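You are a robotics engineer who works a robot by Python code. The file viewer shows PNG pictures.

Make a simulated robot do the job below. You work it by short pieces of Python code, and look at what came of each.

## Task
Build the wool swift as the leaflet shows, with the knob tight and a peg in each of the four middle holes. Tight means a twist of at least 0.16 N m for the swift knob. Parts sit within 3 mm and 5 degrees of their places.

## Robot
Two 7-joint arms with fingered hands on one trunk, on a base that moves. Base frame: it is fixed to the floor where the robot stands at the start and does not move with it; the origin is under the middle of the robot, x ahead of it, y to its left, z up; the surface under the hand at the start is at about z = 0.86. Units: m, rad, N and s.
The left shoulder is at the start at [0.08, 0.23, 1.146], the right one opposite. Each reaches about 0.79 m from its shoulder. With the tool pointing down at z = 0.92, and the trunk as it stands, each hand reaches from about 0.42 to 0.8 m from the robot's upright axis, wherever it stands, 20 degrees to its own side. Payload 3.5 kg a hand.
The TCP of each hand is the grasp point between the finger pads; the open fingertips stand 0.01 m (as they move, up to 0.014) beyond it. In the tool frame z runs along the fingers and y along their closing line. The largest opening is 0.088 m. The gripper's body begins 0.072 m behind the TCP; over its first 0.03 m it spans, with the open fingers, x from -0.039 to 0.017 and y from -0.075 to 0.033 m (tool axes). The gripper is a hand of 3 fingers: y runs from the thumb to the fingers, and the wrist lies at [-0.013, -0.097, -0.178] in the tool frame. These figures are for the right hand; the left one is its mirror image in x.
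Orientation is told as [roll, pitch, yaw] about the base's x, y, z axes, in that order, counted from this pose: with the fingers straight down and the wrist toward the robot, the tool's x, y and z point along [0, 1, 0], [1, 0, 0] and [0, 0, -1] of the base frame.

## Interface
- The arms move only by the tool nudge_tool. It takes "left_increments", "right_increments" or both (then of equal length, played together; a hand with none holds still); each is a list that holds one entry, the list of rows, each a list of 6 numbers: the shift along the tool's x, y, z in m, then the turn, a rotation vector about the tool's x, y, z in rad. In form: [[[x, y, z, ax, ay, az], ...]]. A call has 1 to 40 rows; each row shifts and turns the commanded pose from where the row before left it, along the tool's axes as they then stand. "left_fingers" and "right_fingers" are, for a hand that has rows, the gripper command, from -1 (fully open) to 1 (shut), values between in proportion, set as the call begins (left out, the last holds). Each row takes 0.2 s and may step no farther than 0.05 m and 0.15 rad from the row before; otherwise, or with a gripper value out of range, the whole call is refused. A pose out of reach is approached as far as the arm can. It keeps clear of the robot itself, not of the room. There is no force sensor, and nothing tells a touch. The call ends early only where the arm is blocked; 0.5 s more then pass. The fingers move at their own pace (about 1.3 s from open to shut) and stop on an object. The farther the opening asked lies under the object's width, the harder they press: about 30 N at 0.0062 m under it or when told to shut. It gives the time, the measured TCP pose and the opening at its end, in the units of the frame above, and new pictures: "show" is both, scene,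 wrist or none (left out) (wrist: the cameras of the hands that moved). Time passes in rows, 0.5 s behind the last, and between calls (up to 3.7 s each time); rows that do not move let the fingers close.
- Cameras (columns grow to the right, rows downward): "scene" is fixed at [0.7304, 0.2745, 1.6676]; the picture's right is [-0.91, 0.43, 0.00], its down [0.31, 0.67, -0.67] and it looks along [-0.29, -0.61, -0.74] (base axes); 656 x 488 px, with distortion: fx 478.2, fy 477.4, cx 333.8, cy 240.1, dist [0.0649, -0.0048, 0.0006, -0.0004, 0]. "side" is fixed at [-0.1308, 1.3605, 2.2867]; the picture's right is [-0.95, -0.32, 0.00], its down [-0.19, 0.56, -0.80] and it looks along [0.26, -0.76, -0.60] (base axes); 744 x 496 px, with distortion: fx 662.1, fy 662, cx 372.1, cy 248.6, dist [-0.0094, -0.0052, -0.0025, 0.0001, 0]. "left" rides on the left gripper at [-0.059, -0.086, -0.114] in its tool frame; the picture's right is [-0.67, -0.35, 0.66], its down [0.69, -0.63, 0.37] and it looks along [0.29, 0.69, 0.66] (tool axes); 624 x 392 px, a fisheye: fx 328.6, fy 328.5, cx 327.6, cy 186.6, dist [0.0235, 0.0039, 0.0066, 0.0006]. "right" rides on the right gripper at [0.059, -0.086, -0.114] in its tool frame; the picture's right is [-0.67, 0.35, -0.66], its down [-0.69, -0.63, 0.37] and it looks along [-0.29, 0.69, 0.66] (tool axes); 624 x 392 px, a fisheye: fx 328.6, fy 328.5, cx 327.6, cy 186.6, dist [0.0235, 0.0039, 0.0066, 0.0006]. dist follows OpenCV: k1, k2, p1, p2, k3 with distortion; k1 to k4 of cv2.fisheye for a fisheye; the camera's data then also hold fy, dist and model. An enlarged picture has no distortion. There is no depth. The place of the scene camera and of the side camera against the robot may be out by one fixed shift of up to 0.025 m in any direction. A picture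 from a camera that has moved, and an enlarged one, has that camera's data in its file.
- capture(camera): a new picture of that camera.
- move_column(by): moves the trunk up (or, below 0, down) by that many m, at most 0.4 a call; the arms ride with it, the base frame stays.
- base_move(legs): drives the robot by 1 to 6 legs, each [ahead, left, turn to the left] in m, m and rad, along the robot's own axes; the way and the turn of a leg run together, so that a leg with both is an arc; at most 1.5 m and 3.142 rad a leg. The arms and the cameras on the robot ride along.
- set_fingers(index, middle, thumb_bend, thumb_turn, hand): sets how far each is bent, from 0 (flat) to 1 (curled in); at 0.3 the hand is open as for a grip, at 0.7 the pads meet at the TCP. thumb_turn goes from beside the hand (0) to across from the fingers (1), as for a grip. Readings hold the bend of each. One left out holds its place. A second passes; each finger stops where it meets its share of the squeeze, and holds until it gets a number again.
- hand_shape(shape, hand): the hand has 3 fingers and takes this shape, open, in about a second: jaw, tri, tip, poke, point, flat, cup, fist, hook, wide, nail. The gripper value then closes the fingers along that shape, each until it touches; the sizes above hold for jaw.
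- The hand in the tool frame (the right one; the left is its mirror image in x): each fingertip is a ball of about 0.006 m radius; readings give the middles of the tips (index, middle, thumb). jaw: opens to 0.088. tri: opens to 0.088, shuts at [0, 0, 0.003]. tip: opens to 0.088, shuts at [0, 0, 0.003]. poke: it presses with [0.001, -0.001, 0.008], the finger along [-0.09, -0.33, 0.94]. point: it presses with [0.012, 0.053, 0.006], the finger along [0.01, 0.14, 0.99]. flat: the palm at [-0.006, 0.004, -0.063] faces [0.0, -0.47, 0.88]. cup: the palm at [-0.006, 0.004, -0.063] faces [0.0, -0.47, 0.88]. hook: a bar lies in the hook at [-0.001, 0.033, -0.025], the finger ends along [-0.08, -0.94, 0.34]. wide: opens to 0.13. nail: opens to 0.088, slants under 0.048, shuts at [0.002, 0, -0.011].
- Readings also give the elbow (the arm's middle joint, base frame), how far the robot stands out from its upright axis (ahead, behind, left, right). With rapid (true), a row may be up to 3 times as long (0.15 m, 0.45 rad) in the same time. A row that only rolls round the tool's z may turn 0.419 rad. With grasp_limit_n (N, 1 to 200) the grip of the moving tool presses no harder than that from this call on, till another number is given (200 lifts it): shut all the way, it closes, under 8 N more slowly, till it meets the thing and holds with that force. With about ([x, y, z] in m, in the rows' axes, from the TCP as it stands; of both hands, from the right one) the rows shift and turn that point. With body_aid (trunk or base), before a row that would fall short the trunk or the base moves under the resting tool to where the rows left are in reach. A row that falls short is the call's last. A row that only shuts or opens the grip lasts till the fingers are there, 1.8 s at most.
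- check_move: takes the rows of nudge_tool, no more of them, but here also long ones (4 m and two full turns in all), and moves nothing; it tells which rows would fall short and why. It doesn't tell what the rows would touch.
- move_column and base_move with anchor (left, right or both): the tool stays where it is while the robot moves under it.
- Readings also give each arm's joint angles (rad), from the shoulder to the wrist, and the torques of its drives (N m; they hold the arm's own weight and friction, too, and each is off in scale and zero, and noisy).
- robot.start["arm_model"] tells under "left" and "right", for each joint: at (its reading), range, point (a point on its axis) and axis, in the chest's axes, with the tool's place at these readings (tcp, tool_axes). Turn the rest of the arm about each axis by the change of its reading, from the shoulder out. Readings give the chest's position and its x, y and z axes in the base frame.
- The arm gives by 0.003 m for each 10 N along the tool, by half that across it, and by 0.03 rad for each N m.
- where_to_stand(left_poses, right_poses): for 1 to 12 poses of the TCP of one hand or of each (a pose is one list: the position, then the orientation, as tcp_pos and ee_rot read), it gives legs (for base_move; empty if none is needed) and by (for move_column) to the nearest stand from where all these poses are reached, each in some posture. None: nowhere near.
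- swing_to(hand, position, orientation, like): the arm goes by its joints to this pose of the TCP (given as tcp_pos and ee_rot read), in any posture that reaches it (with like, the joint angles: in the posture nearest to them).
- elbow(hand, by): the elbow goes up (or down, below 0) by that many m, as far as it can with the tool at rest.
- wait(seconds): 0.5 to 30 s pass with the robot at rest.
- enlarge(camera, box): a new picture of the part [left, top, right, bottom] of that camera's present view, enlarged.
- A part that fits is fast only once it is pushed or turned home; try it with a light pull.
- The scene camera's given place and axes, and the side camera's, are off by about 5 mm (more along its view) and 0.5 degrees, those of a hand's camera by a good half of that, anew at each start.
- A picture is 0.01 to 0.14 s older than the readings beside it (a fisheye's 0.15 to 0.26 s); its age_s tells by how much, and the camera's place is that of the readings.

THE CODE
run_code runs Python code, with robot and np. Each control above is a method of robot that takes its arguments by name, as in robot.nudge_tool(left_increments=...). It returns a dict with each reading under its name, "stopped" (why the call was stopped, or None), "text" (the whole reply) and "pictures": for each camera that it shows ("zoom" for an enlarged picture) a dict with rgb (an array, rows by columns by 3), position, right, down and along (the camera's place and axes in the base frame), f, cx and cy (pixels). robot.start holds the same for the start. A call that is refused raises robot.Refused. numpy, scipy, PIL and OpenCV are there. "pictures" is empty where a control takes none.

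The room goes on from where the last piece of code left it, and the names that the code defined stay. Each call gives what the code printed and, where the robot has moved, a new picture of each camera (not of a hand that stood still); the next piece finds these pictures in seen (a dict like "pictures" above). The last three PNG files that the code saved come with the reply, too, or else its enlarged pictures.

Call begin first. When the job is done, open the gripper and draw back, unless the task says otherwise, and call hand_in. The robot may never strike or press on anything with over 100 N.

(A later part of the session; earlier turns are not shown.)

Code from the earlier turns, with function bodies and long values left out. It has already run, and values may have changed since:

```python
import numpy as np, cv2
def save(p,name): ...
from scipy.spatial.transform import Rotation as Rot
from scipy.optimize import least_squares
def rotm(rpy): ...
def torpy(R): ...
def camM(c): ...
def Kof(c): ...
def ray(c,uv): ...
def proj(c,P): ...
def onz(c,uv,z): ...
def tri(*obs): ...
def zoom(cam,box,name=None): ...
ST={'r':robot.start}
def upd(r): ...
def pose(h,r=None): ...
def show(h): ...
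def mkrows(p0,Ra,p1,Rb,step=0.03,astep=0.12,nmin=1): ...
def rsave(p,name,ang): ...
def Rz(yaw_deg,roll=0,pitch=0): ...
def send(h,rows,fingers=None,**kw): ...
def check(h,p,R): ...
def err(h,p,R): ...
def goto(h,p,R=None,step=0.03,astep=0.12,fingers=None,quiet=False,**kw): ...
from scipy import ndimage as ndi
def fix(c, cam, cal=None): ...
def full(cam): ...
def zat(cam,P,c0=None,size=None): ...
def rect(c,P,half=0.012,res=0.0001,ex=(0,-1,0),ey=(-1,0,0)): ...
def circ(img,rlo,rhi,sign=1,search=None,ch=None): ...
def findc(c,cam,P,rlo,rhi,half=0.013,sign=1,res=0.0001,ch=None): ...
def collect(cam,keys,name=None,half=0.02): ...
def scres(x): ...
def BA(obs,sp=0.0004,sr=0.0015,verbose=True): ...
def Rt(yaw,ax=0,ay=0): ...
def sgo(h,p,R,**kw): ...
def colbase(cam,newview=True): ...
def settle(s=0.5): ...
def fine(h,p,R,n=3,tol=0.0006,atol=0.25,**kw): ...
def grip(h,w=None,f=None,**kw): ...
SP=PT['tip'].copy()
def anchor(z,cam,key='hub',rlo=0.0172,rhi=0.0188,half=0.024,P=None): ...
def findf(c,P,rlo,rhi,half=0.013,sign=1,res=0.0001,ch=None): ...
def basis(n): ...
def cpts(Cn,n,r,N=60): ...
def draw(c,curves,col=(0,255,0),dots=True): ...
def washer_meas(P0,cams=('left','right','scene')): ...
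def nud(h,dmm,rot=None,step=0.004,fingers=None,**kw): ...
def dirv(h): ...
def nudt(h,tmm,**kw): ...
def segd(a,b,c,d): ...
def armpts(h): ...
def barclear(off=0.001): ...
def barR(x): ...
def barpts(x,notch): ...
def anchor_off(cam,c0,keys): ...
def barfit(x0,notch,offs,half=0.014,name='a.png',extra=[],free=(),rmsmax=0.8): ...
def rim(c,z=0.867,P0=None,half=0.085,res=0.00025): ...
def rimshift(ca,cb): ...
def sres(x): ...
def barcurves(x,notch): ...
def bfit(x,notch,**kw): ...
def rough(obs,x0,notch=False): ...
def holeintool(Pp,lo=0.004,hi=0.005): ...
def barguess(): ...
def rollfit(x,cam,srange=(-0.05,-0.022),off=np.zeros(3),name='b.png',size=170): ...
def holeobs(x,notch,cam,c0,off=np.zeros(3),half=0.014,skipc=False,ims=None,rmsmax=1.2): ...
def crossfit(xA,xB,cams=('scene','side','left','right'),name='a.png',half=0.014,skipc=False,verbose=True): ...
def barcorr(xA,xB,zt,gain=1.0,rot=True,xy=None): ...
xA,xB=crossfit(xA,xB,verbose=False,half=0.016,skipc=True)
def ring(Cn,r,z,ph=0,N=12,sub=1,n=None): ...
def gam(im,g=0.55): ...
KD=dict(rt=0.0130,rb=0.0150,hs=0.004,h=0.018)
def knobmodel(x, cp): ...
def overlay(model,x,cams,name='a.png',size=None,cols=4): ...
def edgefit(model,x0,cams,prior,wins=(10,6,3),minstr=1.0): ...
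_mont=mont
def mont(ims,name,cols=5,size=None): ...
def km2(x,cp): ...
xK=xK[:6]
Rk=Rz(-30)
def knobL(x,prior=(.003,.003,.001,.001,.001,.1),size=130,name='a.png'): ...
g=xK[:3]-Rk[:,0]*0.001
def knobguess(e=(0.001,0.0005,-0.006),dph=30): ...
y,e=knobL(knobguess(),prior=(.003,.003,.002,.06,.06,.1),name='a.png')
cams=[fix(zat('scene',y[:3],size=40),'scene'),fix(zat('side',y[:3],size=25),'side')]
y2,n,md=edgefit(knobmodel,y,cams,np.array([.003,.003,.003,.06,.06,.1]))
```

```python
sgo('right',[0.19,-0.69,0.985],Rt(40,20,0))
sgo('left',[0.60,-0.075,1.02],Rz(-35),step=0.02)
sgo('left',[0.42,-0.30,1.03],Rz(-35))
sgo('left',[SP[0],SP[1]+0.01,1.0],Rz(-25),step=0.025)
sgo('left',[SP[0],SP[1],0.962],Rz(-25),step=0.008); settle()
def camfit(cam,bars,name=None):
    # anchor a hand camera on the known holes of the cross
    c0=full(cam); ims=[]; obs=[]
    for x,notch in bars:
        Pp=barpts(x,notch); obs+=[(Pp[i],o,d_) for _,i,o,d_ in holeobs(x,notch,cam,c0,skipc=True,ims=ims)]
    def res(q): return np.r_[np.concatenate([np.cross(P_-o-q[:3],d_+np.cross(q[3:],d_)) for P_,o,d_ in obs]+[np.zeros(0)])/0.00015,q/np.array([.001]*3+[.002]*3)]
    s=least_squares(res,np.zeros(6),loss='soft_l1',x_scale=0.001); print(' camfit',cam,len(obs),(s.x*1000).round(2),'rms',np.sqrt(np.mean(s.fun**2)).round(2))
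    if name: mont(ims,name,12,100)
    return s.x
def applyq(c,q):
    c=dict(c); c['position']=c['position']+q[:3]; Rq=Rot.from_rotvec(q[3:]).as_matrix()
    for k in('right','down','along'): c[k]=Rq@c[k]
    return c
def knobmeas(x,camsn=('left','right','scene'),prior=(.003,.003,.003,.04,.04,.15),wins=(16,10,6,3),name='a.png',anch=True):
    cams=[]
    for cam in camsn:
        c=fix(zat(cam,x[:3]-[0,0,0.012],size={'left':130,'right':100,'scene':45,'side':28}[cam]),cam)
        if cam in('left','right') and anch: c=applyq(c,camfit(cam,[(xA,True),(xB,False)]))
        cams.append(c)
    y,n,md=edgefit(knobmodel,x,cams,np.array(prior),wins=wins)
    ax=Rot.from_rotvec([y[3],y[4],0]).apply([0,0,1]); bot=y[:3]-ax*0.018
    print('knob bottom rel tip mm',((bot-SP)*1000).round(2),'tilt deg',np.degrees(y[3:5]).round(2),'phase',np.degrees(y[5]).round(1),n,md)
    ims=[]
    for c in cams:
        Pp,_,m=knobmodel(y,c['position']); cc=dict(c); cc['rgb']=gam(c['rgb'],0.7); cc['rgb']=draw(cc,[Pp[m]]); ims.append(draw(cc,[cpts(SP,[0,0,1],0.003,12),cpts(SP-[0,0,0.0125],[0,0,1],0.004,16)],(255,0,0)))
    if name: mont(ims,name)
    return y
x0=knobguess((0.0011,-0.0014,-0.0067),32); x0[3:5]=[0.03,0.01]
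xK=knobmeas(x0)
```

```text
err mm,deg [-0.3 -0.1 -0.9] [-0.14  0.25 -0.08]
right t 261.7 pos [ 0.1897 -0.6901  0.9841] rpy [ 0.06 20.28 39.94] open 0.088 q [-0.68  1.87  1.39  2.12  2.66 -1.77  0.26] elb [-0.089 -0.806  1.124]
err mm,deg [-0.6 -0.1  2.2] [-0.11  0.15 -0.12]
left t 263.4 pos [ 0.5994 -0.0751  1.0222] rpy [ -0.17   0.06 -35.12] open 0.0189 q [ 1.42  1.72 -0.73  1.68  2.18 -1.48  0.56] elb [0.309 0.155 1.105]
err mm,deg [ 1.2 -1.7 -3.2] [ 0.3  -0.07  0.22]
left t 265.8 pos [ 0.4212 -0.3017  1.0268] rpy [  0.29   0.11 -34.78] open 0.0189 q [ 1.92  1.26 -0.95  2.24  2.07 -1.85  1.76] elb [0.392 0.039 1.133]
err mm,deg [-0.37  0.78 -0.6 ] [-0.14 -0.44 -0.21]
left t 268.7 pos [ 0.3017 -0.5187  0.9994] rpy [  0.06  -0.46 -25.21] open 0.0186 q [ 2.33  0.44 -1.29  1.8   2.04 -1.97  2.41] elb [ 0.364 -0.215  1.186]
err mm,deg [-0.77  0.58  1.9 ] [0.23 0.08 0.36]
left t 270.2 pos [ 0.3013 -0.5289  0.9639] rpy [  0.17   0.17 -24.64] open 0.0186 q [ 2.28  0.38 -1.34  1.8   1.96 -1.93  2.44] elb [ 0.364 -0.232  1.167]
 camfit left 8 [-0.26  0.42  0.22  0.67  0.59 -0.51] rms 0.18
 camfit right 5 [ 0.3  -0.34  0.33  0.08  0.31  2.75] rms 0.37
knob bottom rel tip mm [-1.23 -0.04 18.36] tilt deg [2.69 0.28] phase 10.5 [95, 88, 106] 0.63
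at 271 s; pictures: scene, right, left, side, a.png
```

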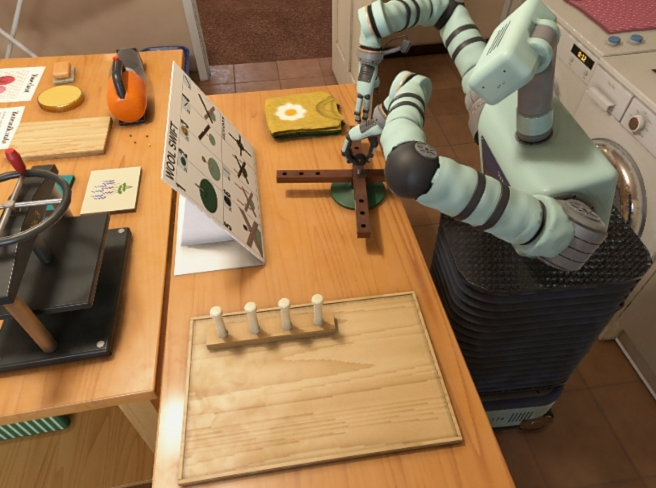

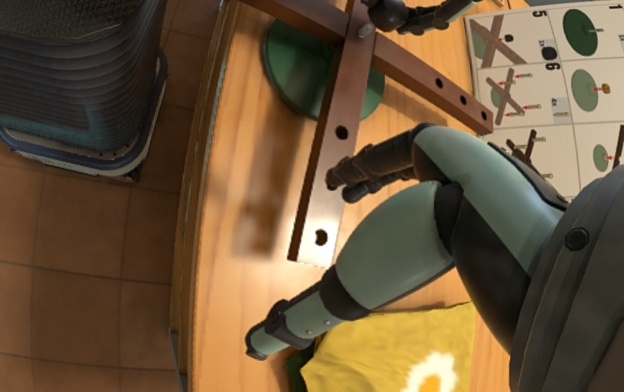

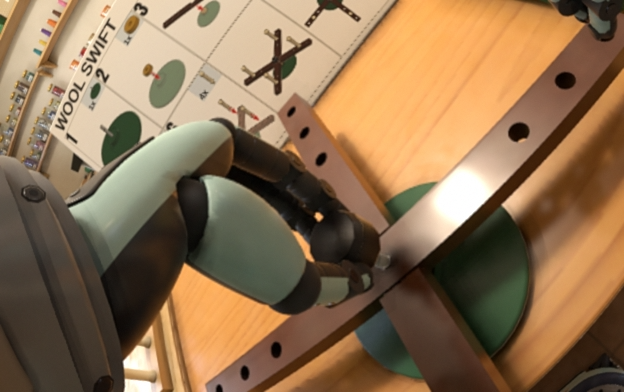

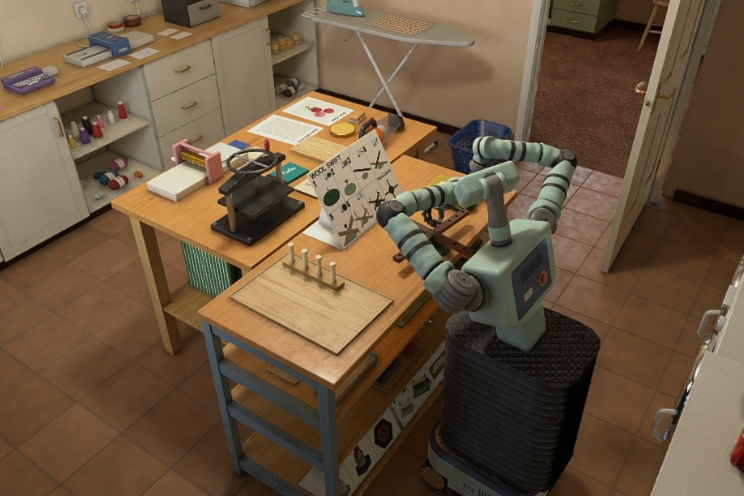

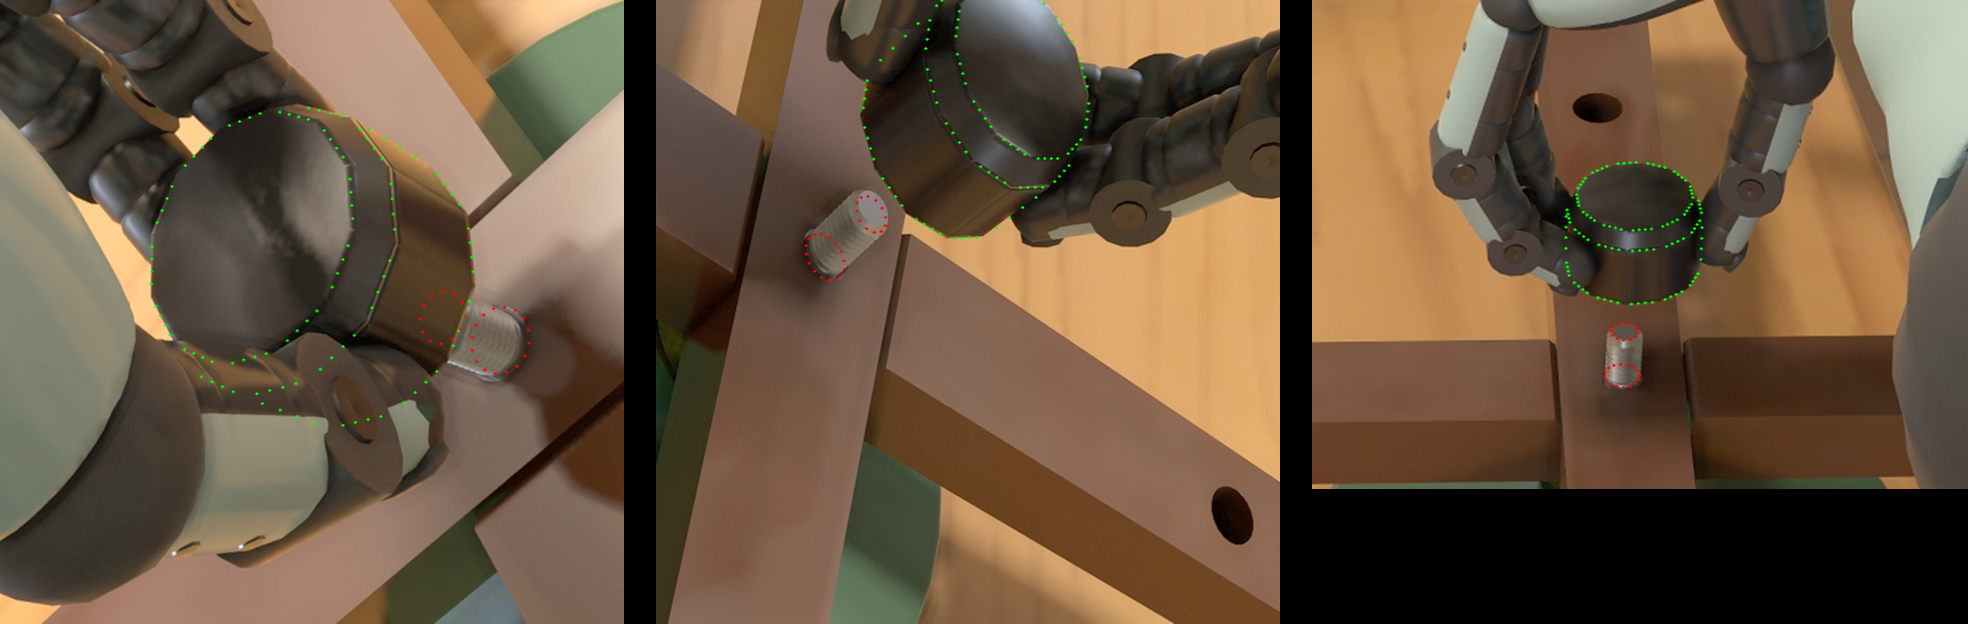

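```python
XY=SP[:2]+[0.0001,0.0004]
def knobcorr(x,zt,gain=1.0,rot=True):
    Rk_=Rot.from_rotvec([x[3],x[4],0]).as_matrix(); D=Rk_.T if rot else np.eye(3)
    p,R=pose('left'); m=x[:3]-Rk_[:,2]*0.018; m2=p+D@(m-p); dd=(np.r_[XY,SP[2]+zt]-m2)*1000; dd[:2]*=gain
    print('cmd',dd.round(2)); nud('left',dd,rot=np.degrees(Rot.from_matrix(D).as_rotvec()),step=0.002)
    y=x.copy(); y[:3]=p+D@(x[:3]-p)+dd/1000
    if rot: y[3:5]=0
    return y
xK=knobcorr(xK,0.003); xK=knobmeas(xK)
```

```text
cmd [  1.28   0.97 -15.39]
moved mm [  1.4   1.8 -14.7] to [ 0.3026 -0.5272  0.9493] [ -2.23  -0.97 -24.87]
 camfit left 8 [-1.41  0.52  0.5   2.03  1.07 -0.31] rms 0.38
 camfit right 5 [ 0.26 -0.34  0.35  0.13  0.27  2.74] rms 0.37
knob bottom rel tip mm [0.72 1.75 3.6 ] tilt deg [-0.26  0.84] phase 12.5 [98, 107, 106] 0.54
at 273 s; pictures: scene, left, side, a.png
```

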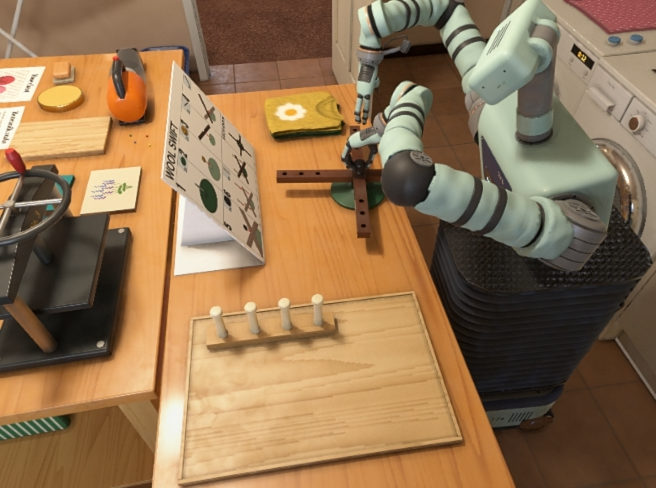

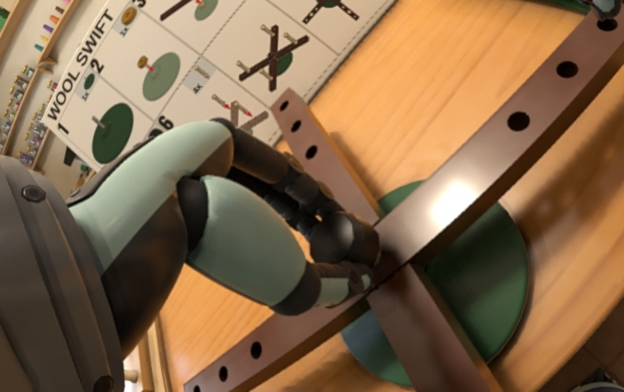

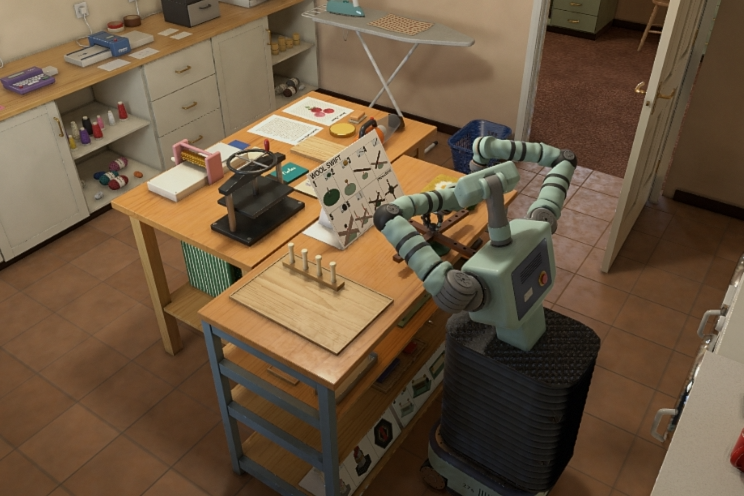

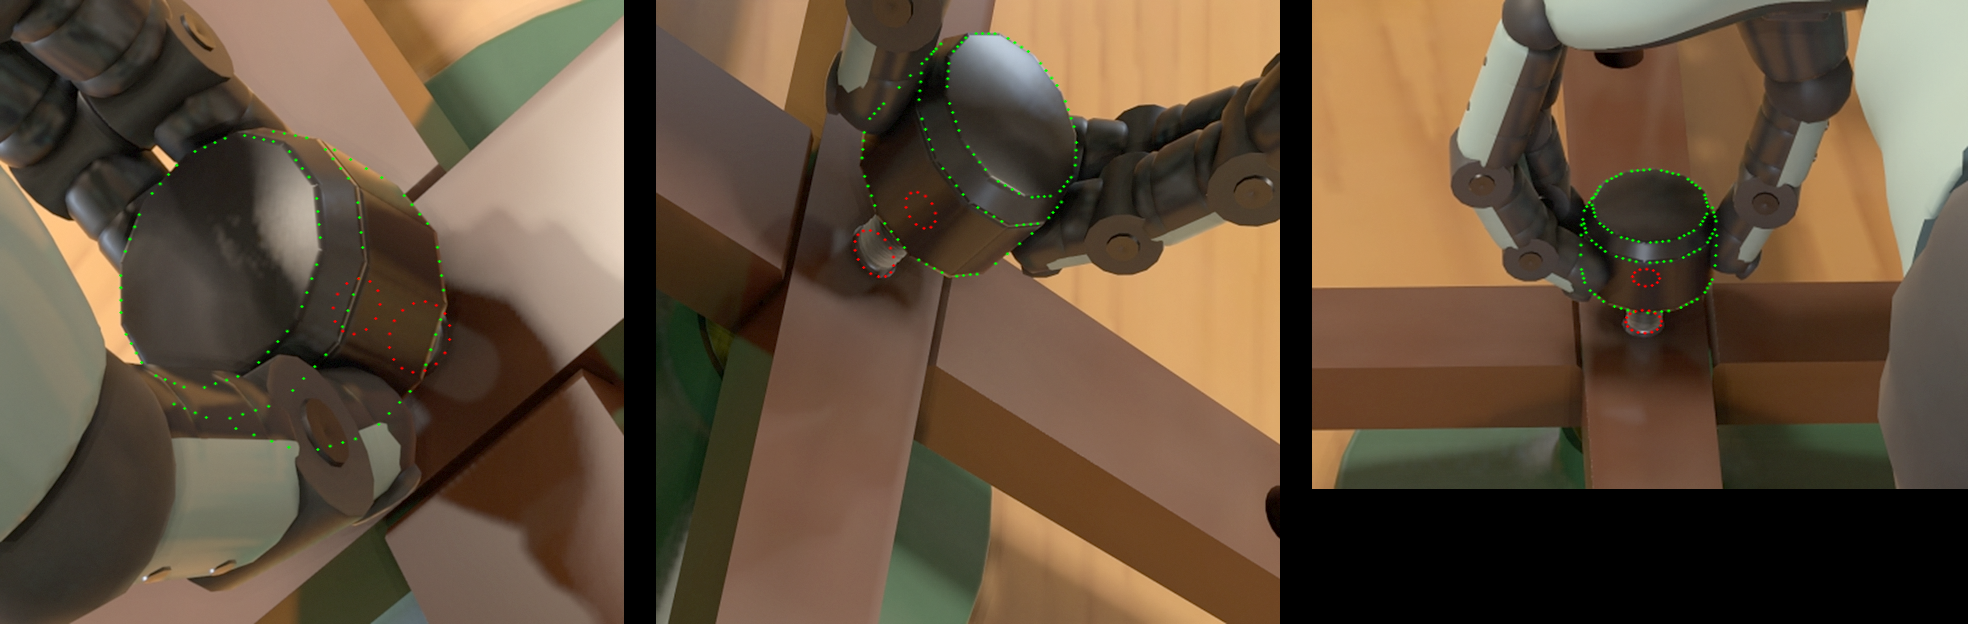

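```python
xK=knobcorr(xK,0.0015,gain=0.8,rot=False); xK=knobmeas(xK)
```

```text
cmd [-0.5  -1.08 -2.1 ]
moved mm [-0.8 -2.4 -3.6] to [ 0.3018 -0.5296  0.9457] [ -2.23  -0.97 -24.87]
 camfit left 7 [0.29 0.92 1.05 1.74 0.79 0.33] rms 0.35
 camfit right 5 [ 0.31 -0.33  0.34  0.1   0.33  2.77] rms 0.38
knob bottom rel tip mm [-0.05 -0.06  0.87] tilt deg [-0.25  1.11] phase 12.7 [94, 105, 107] 0.57
at 274 s; pictures: scene, side, a.png
```

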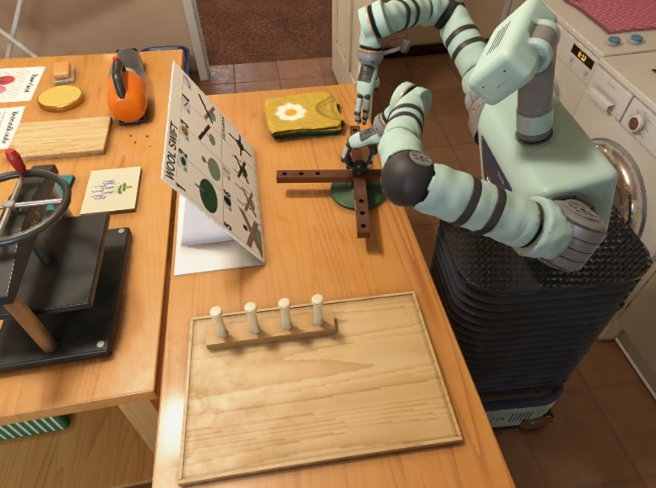

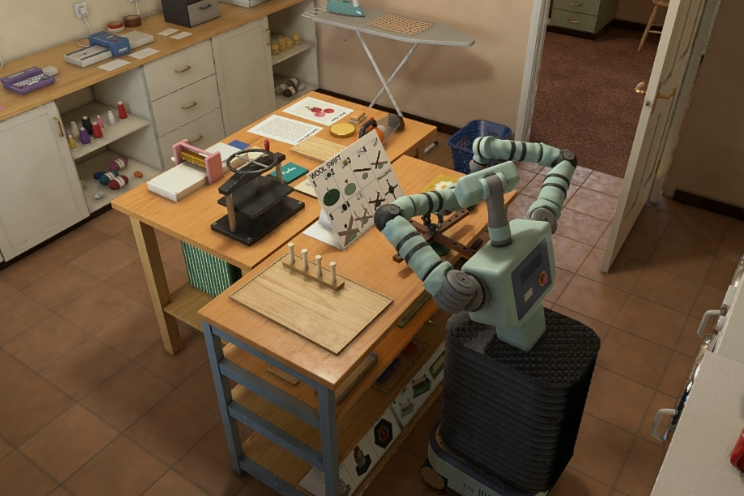

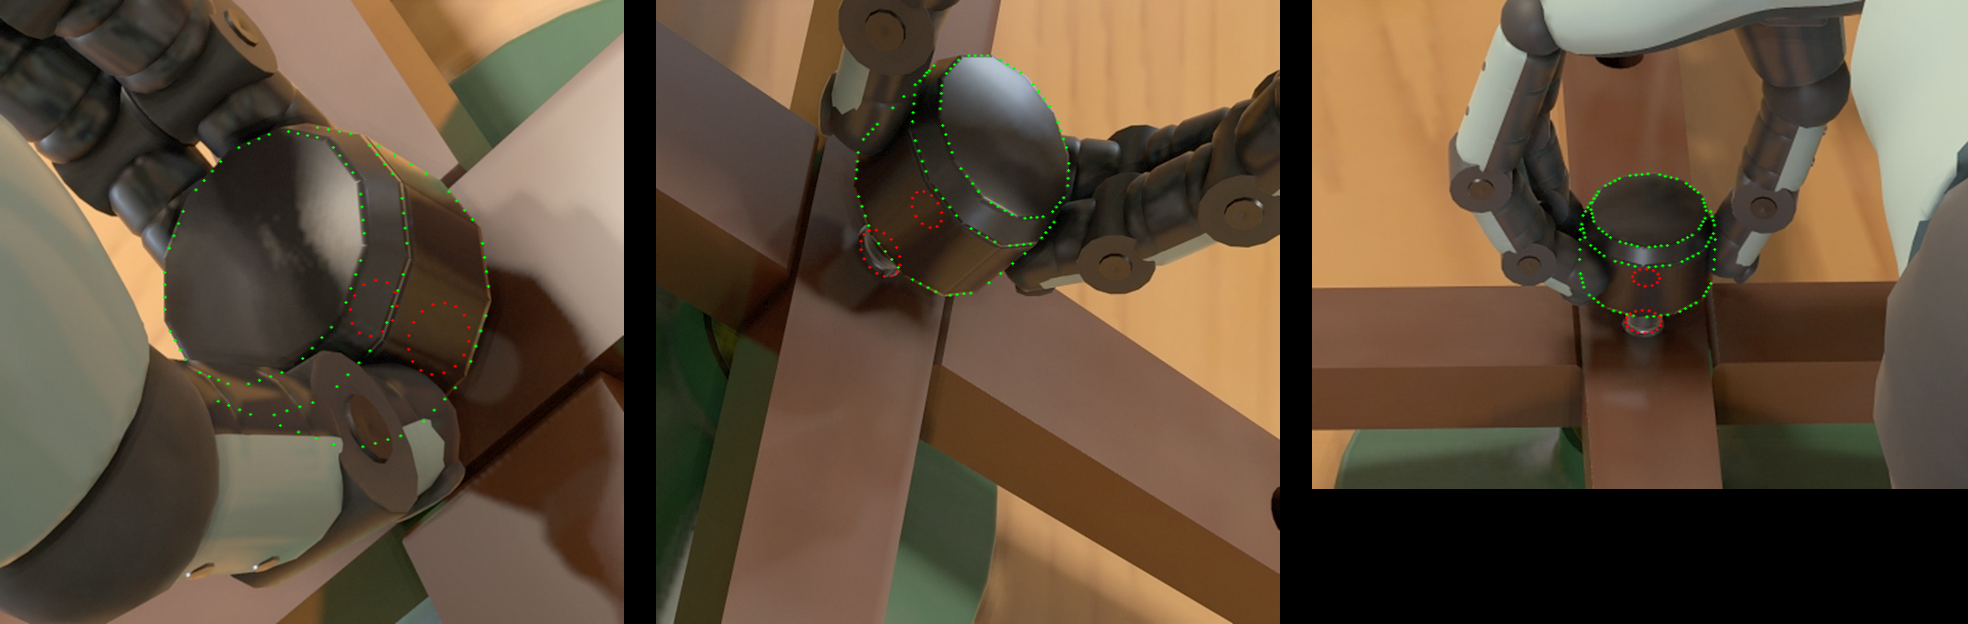

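```python
def inhand(x):
    p,R=pose('left'); return R.T@(x[:3]-p)*1000
print(inhand(xK))
for i in range(2):
    nud('left',[0,0.2 if i==0 else 0,-2.5],step=0.001); xK[2]-=0.002
    xK=knobmeas(xK); print(inhand(xK),ST['r']['left_fingertips'],ST['r']['left_joint torques'])
```

```text
[ 0.0858  0.5827 -7.4218]
moved mm [ 1.1  1.1 -1.7] to [ 0.3029 -0.5285  0.944 ] [ -2.23  -0.97 -24.87]
 camfit left 8 [ 0.56  1.07  1.1   1.32 -0.39  0.26] rms 0.35
 camfit right 5 [ 0.31 -0.32  0.34  0.1   0.32  2.74] rms 0.37
knob bottom rel tip mm [ 0.15  0.55 -1.95] tilt deg [-0.45  0.92] phase 12.2 [96, 107, 106] 0.62
[-0.6633 -0.1301 -6.2791] [[-0.0041, 0.0153, 0.0045], [0.009, 0.0141, 0.0033], [-0.0004, -0.0183, 0.0019]] [9.42, 6.41, 7.83, -1.45, -0.49, -0.05, 0.08]
moved mm [-1.1  0.3 -3. ] to [ 0.3018 -0.5282  0.941 ] [ -2.23  -0.97 -24.87]
 camfit left 9 [ 0.29  0.08  1.45  1.97 -0.01 -0.61] rms 0.33
 camfit right 5 [ 0.29 -0.32  0.34  0.1   0.39  2.76] rms 0.37
knob bottom rel tip mm [-0.41  0.48 -4.23] tilt deg [-0.35  0.9 ] phase 12.1 [97, 102, 104] 0.54
[-0.8343  0.5437 -6.9849] [[-0.0036, 0.0157, 0.0044], [0.009, 0.0141, 0.0033], [-0.0004, -0.0183, 0.0019]] [9.11, 5.94, 7.84, -1.37, -0.46, 0.09, 0.08]
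at 277 s; pictures: scene, left, side, a.png
```

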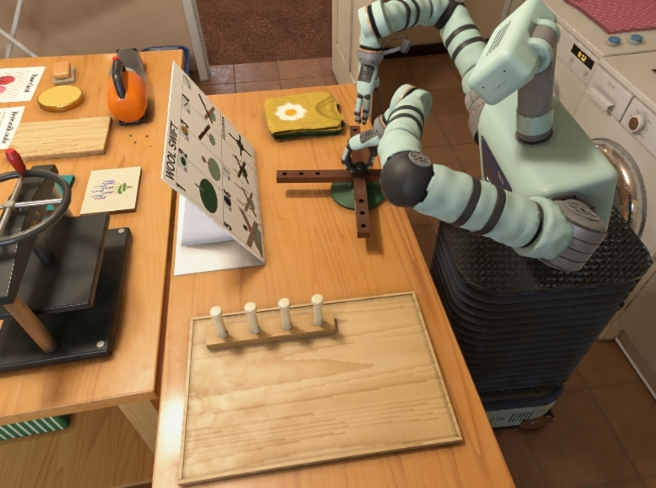

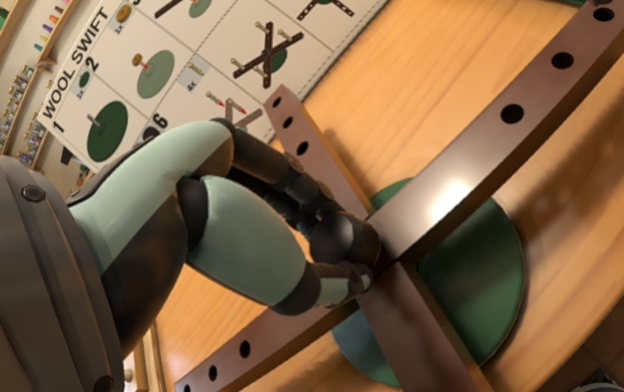

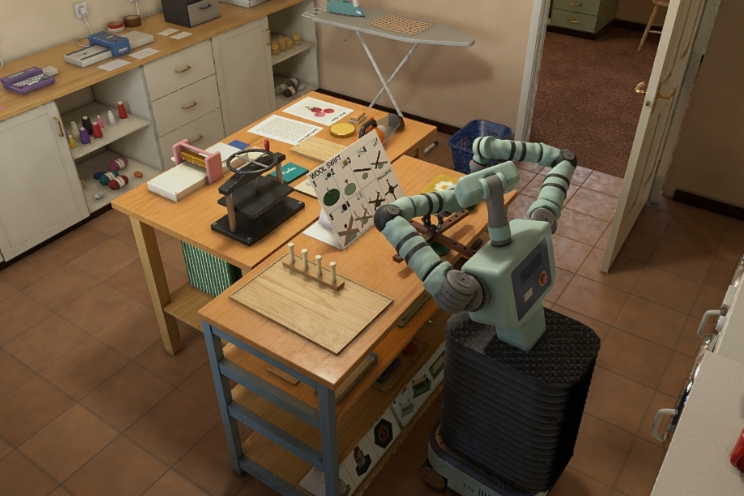

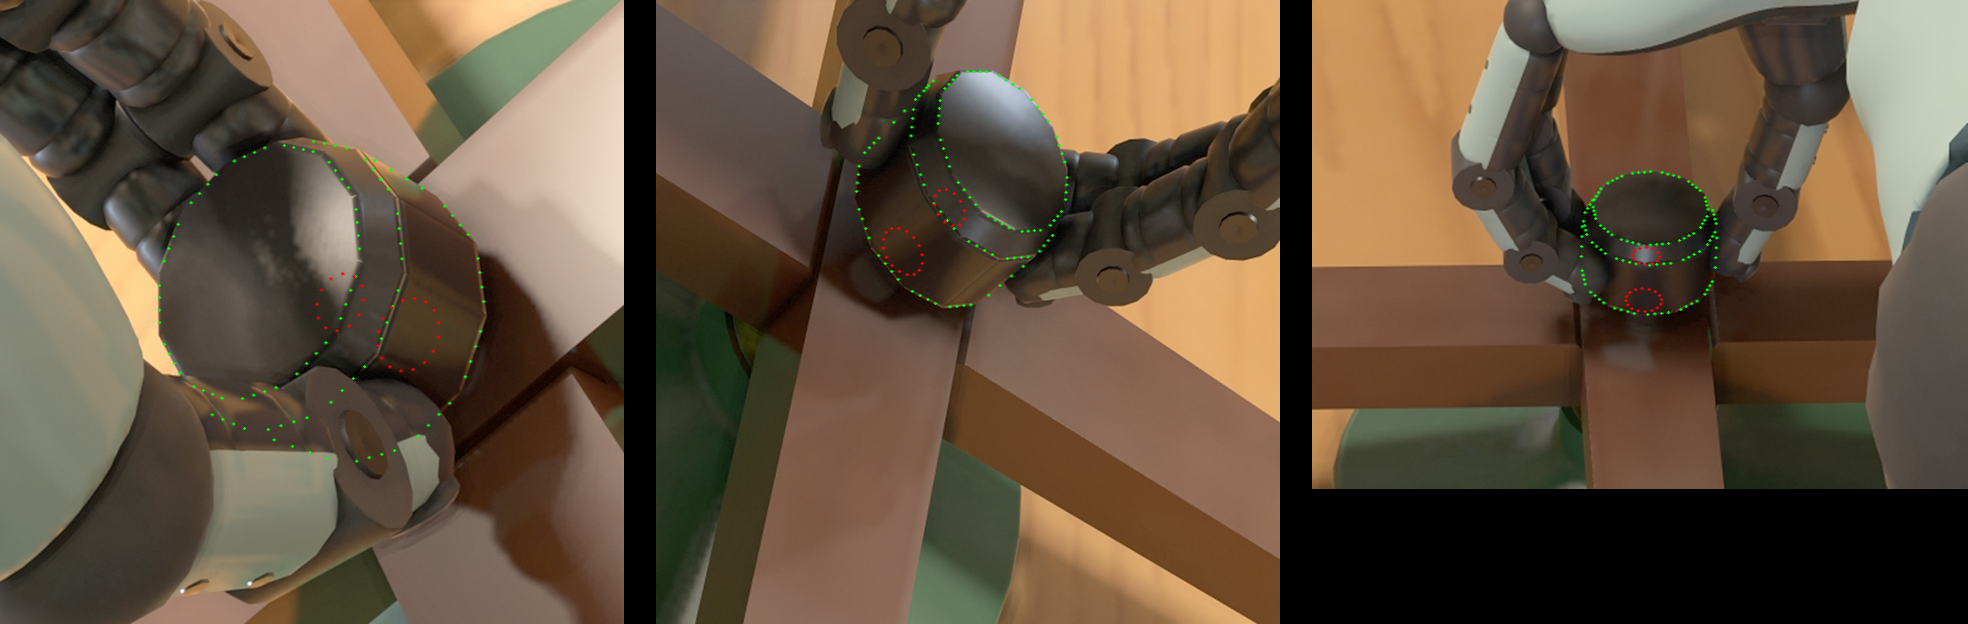

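```python
for i in range(3):
    z0=xK[2]
    nud('left',[0,0,-2.0],step=0.001); xK[2]-=0.001
    xK=knobmeas(xK); print(inhand(xK),ST['r']['left_fingertips'],ST['r']['left_joint torques'])
    if z0-xK[2]<0.0009: break
```

```text
moved mm [ 1.4  0.6 -2.5] to [ 0.3032 -0.5276  0.9385] [ -2.23  -0.97 -24.87]
 camfit left 9 [-0.35 -0.21  1.35  1.79 -1.57 -1.2 ] rms 0.36
 camfit right 5 [ 0.26 -0.31  0.3   0.05  0.44  2.81] rms 0.37
knob bottom rel tip mm [-0.07  0.47 -6.58] tilt deg [0.05 0.91] phase 11.5 [97, 102, 105] 0.55
[-1.9495 -0.111  -7.1036] [[-0.0036, 0.0157, 0.0044], [0.009, 0.0141, 0.0033], [-0.0004, -0.0183, 0.0019]] [9.39, 5.63, 8.23, -1.49, -0.46, 0.24, 0.09]
moved mm [-0.1 -0.9  0. ] to [ 0.3031 -0.5285  0.9385] [ -2.23  -0.97 -24.87]
 camfit left 9 [-0.07  0.14  1.96  1.9  -0.16 -1.41] rms 0.42
 camfit right 5 [ 0.3  -0.26  0.36  0.12  0.33  2.82] rms 0.37
knob bottom rel tip mm [ 0.23  0.6  -7.76] tilt deg [-0.36  0.58] phase 11.8 [94, 103, 102] 0.55
[-0.7307 -0.3469 -5.9739] [[-0.0049, 0.0145, 0.004], [0.0099, 0.0135, 0.0033], [0.0001, -0.0189, 0.0026]] [9.4, 5.39, 8.14, -1.52, -0.52, 0.29, 0.16]
moved mm [-0.9 -0.9 -1.6] to [ 0.3022 -0.5294  0.9369] [ -2.29  -1.15 -24.64]
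 camfit left 8 [ 0.27 -0.09  0.59  1.77 -1.2  -0.35] rms 0.26
 camfit right 5 [ 0.33 -0.26  0.32  0.09  0.34  2.81] rms 0.37
knob bottom rel tip mm [ 0.29  0.65 -7.78] tilt deg [-0.28  0.51] phase 10.2 [97, 102, 105] 0.55
[ 0.4312  0.1689 -7.5916] [[-0.0049, 0.0145, 0.004], [0.0099, 0.0135, 0.0033], [0.0012, -0.019, 0.0014]] [7.99, 4.32, 6.52, -0.96, -0.01, 0.7, 0.08]
at 281 s; pictures: scene, left, side, a.png
```

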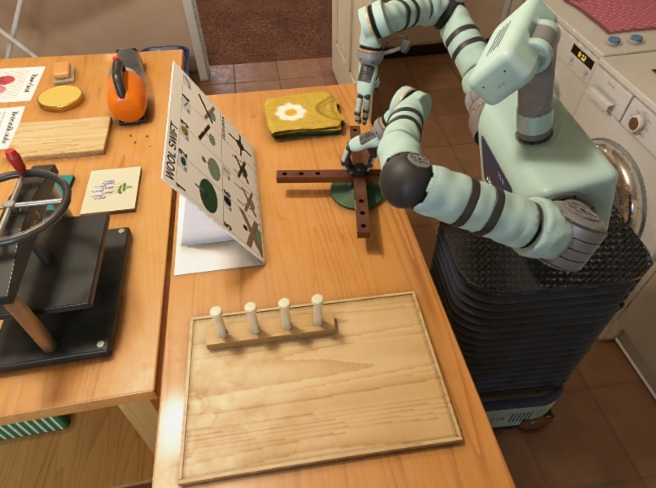

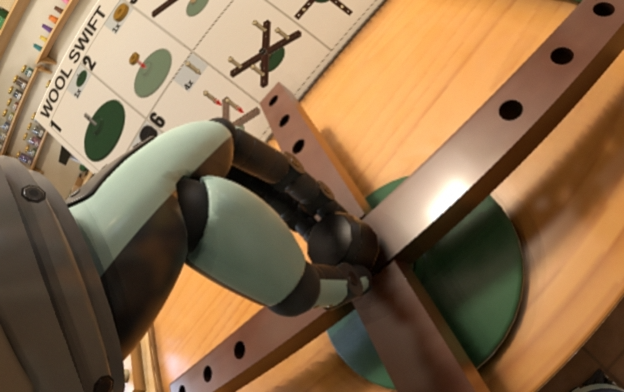

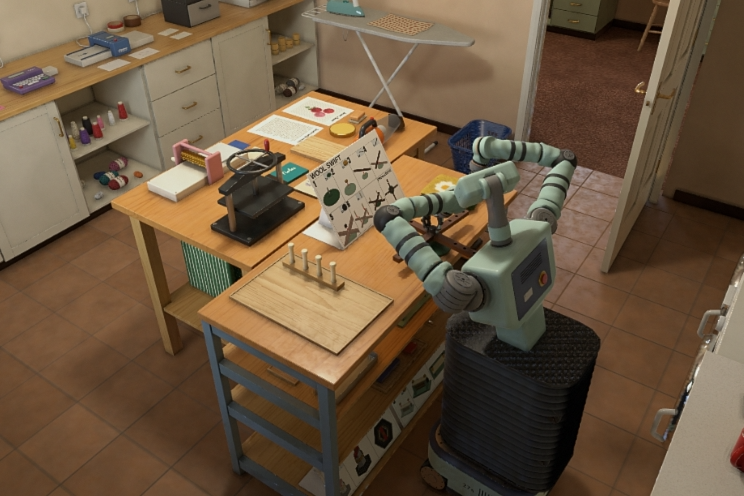

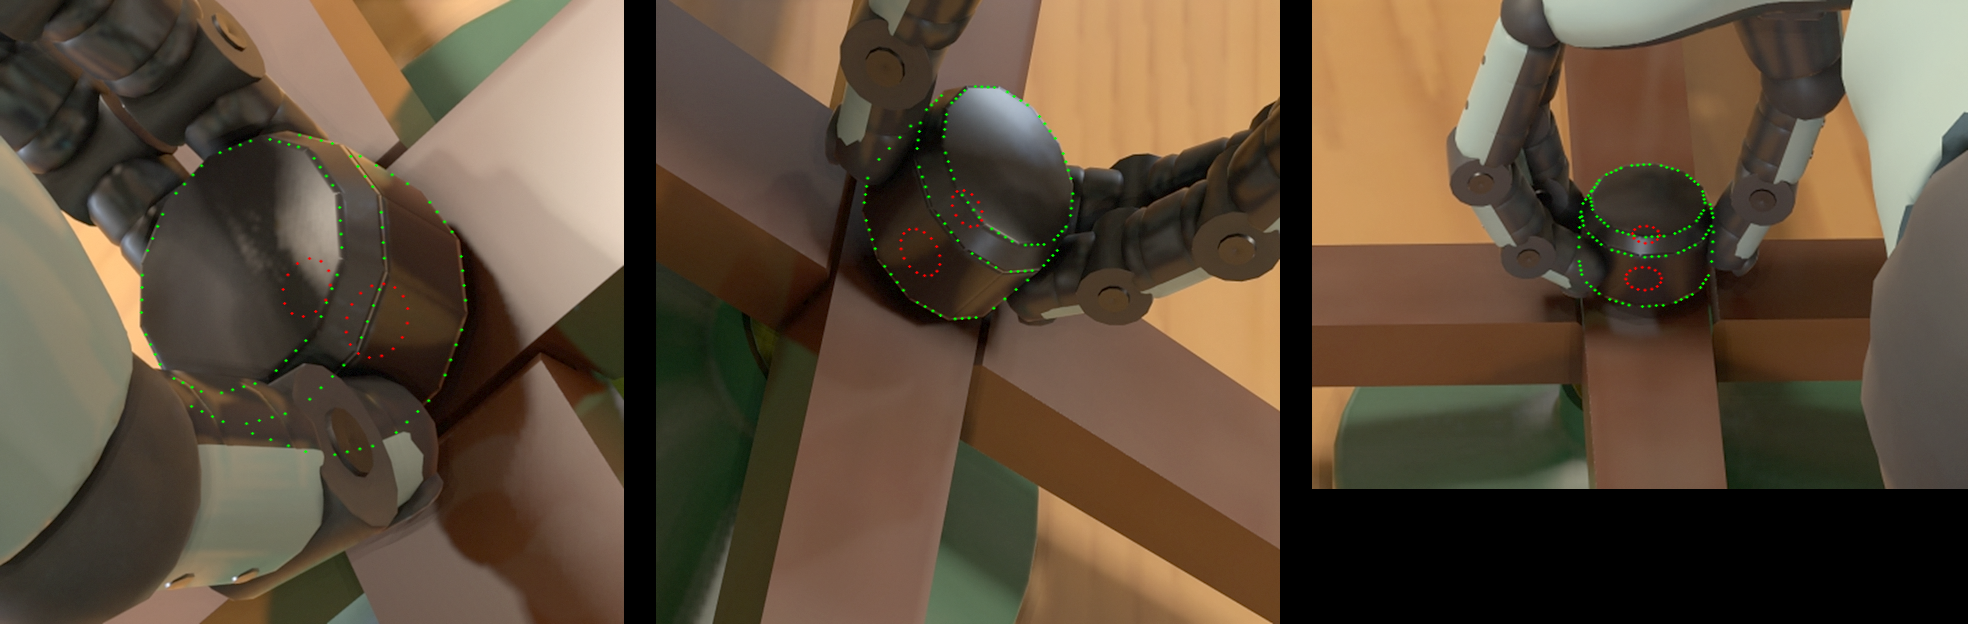

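```python
def turnrows(h,deg,dz=0.0,e=(0,0,0),astep=0.1):
    p,R=pose(h); n=int(np.ceil(abs(np.radians(deg))/astep)); ax=p+R@np.array(e,float); rows=[]; pp,RR=p,R
    for i in range(1,n+1):
        D=Rot.from_rotvec([0,0,np.radians(deg)*i/n]).as_matrix(); p2=ax+D@(p-ax)+[0,0,dz*i/n]; R2=D@R
        rows.append([float(v) for v in np.r_[RR.T@(p2-pp),Rot.from_matrix(RR.T@R2).as_rotvec()]]); pp,RR=p2,R2
    return rows
print(robot.check_move(left_increments=[turnrows('left',-150,astep=0.14)])['text'])
for i in range(2):
    send('left',turnrows('left',-45,-0.0001,(0,0.0002,0))); settle(); show('left'); print(ST['r']['left_fingertips'],ST['r']['left_joint torques'])
    xK[5]=(xK[5]-np.radians(45)+np.pi/12)%(np.pi/6)-np.pi/12
    xK=knobmeas(xK,('left','right'),name='ab'[i]+'.png'); print(inhand(xK))
```

```text
every row is in reach
left fingertips at the last pose, as now bent (base frame): [[0.287, -0.525, 0.931], [0.29, -0.54, 0.931], [0.322, -0.528, 0.932]]
left t 283.5 pos [ 0.3022 -0.5297  0.9368] rpy [ -2.23  -1.32 -69.67] open 0.0188 q [ 1.87  0.49 -1.08  1.93  1.62 -1.59  1.46] elb [ 0.42  -0.178  1.058]
[[-0.0039, 0.0164, 0.0037], [0.0099, 0.0135, 0.0033], [-0.0001, -0.0181, 0.0015]] [8.83, 2.76, 6.1, -0.06, 0.24, 0.29, 0.0]
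 camfit left 4 [ 0.13 -0.64  0.95 -0.13 -0.43 -0.03] rms 0.33
 camfit right 5 [ 0.33 -0.3   0.3   0.22  0.35  2.73] rms 0.39
knob bottom rel tip mm [ 0.16  0.7  -7.94] tilt deg [0.56 0.06] phase -0.6 [98, 105] 0.58
[ 0.0174 -0.5094 -7.5342]
left t 285.9 pos [ 0.3023 -0.5309  0.9372] rpy [  -2.35   -1.66 -114.99] open 0.0187 q [ 1.7   0.42 -0.89  1.68  2.04 -1.52  0.34] elb [ 0.417 -0.181  1.006]
[[-0.0039, 0.0164, 0.0037], [0.0099, 0.0135, 0.0033], [-0.0001, -0.0181, 0.0015]] [9.69, 4.73, 5.95, 0.06, -0.35, -0.33, -0.07]
 camfit left 8 [1.46 0.97 0.62 0.57 0.87 0.57] rms 0.39
 camfit right 5 [ 0.28 -0.32  0.32  0.16  0.38  2.86] rms 0.39
knob bottom rel tip mm [ 0.1   0.73 -7.92] tilt deg [ 0.55 -0.43] phase 14.9 [103, 87] 0.56
[-1.3694 -1.4738 -7.1291]
at 286 s; pictures: scene, left, side, a.png, b.png
```

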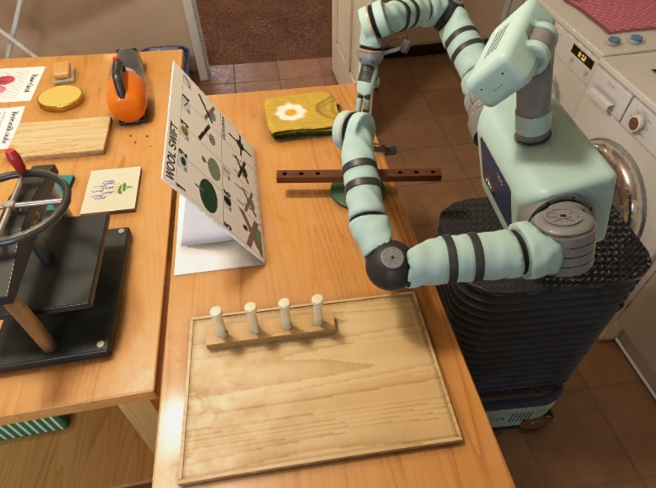

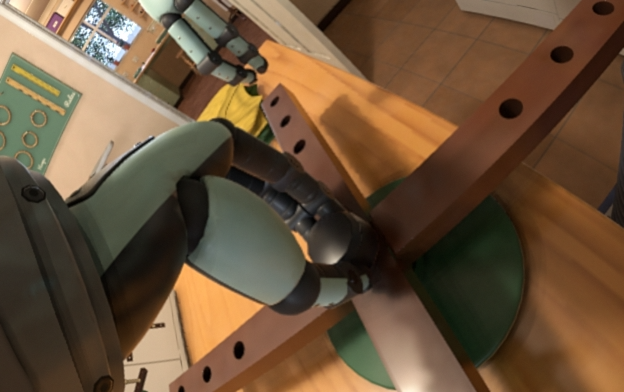

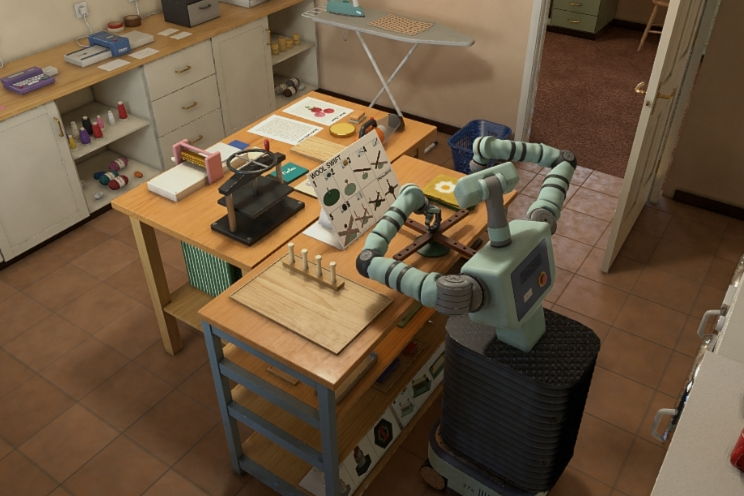

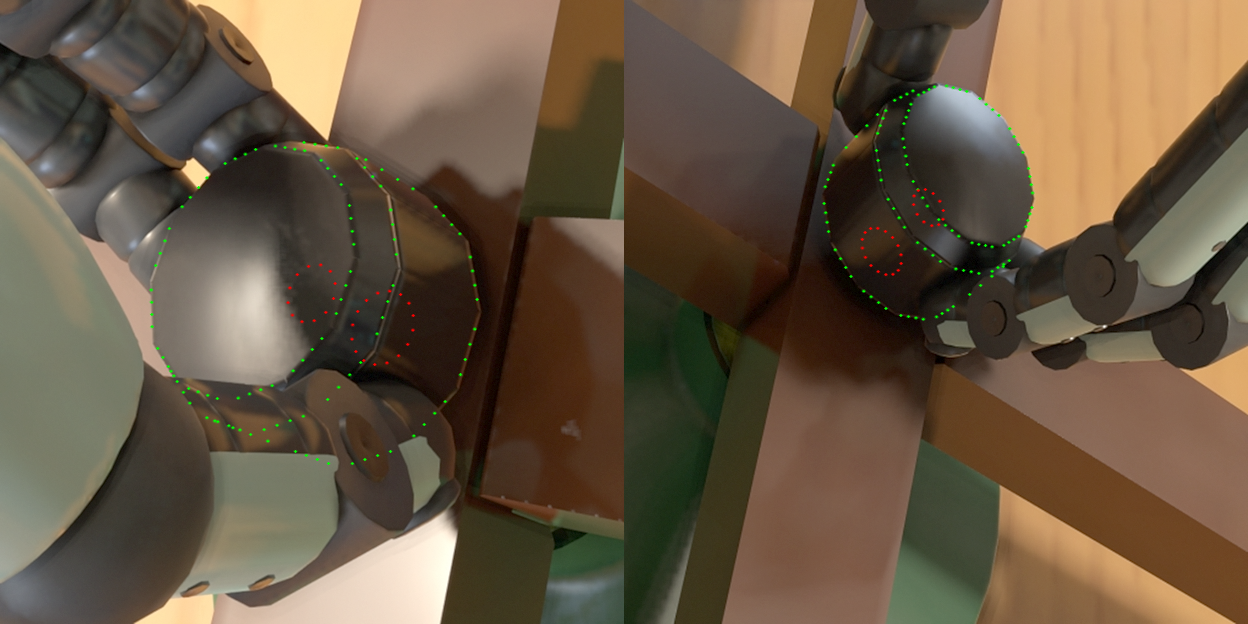

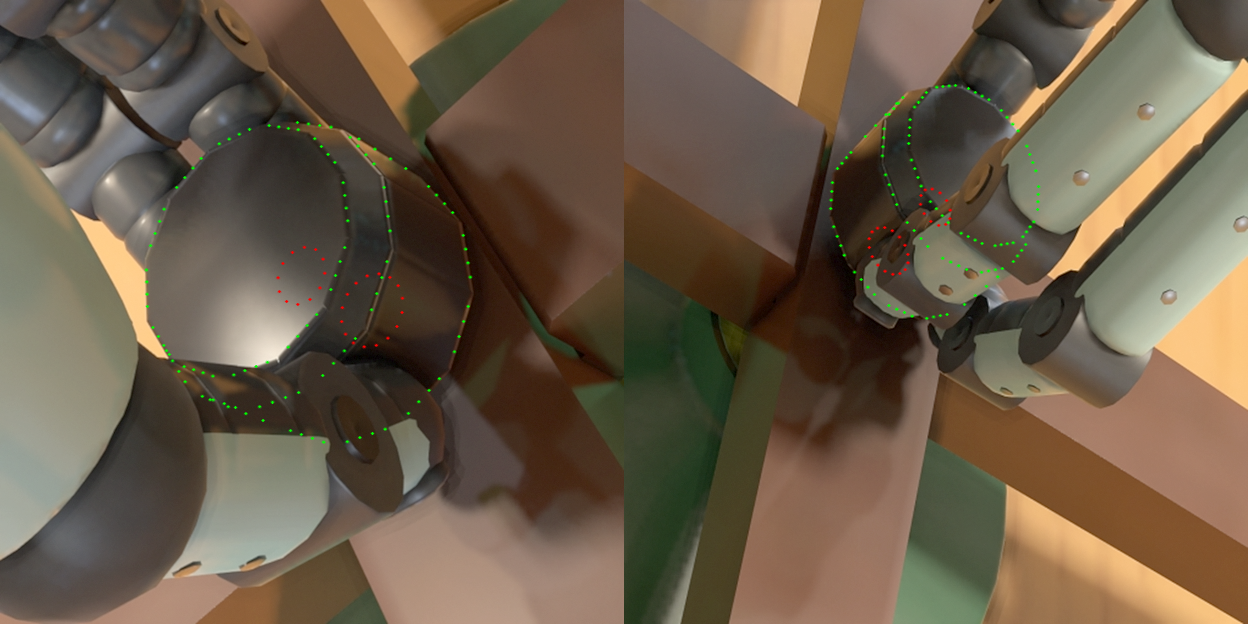

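```python
upd(robot.elbow(hand='left',by=0.05)); show('left')
send('left',turnrows('left',-45,-0.0002,(0,-0.0005,0))); settle(); show('left'); print(ST['r']['left_fingertips'],ST['r']['left_joint torques'])
grip('left',0.046)
p,R=pose('left'); goto('left',[SP[0],SP[1],p[2]+0.002],Rz(-90),astep=0.14)
goto('left',[SP[0],SP[1],p[2]+0.002],Rz(-25),astep=0.14); settle()
xK[5]=0
xK=knobmeas(xK,prior=(.002,.002,.002,.02,.02,.3)); print(inhand(xK))
```

```text
left t 286.6 pos [ 0.302  -0.5308  0.9371] rpy [  -2.46   -1.32 -114.99] open 0.0187 q [ 1.83  0.51 -1.06  1.68  2.1  -1.32  0.25] elb [ 0.42  -0.17   1.048]
left t 289.2 pos [ 0.3008 -0.5303  0.9359] rpy [  -2.18   -1.55 -159.51] open 0.0191 q [ 1.84  0.28 -0.99  1.25  2.66 -1.88 -0.44] elb [ 0.393 -0.233  1.036]
[[-0.0059, 0.015, 0.003], [0.0099, 0.0135, 0.0033], [0.001, -0.0192, 0.0022]] [10.13, 4.36, 4.89, 0.19, -0.1, -0.6, 0.14]
open 0.046 bend [0.49, 0.49, 0.49, 1.0] tips [[-0.005, 0.0291, 0.0033], [0.0099, 0.0295, 0.0028], [0.0013, -0.0302, 0.0028]]
err mm,deg [ 1.93 -1.52  1.6 ] [-0.23 -0.29  0.33]
left t 292.8 pos [ 0.304 -0.531  0.937] rpy [  0.29  -0.23 -89.67] open 0.0464 q [ 1.97  0.57 -1.22  1.86  1.77 -1.23  0.9 ] elb [ 0.418 -0.164  1.095]
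err mm,deg [-0.67  1.18 -0.9 ] [ 0.34 -0.09  0.02]
left t 295.1 pos [ 0.3014 -0.5283  0.9345] rpy [  0.34   0.06 -24.98] open 0.0464 q [ 2.44  0.38 -1.57  1.83  1.91 -1.61  2.38] elb [ 0.341 -0.235  1.203]
 camfit left 6 [-0.44  0.43  1.5   0.61 -0.15  1.03] rms 0.37
 camfit right 5 [ 0.34 -0.37  0.31  0.05  0.43  2.78] rms 0.38
knob bottom rel tip mm [ 0.13  0.69 -8.2 ] tilt deg [0.21 0.87] phase -2.0 [112, 107, 108] 0.6
[-0.0491  1.2627 -9.5433]
at 296 s; pictures: scene, left, side, a.png
```

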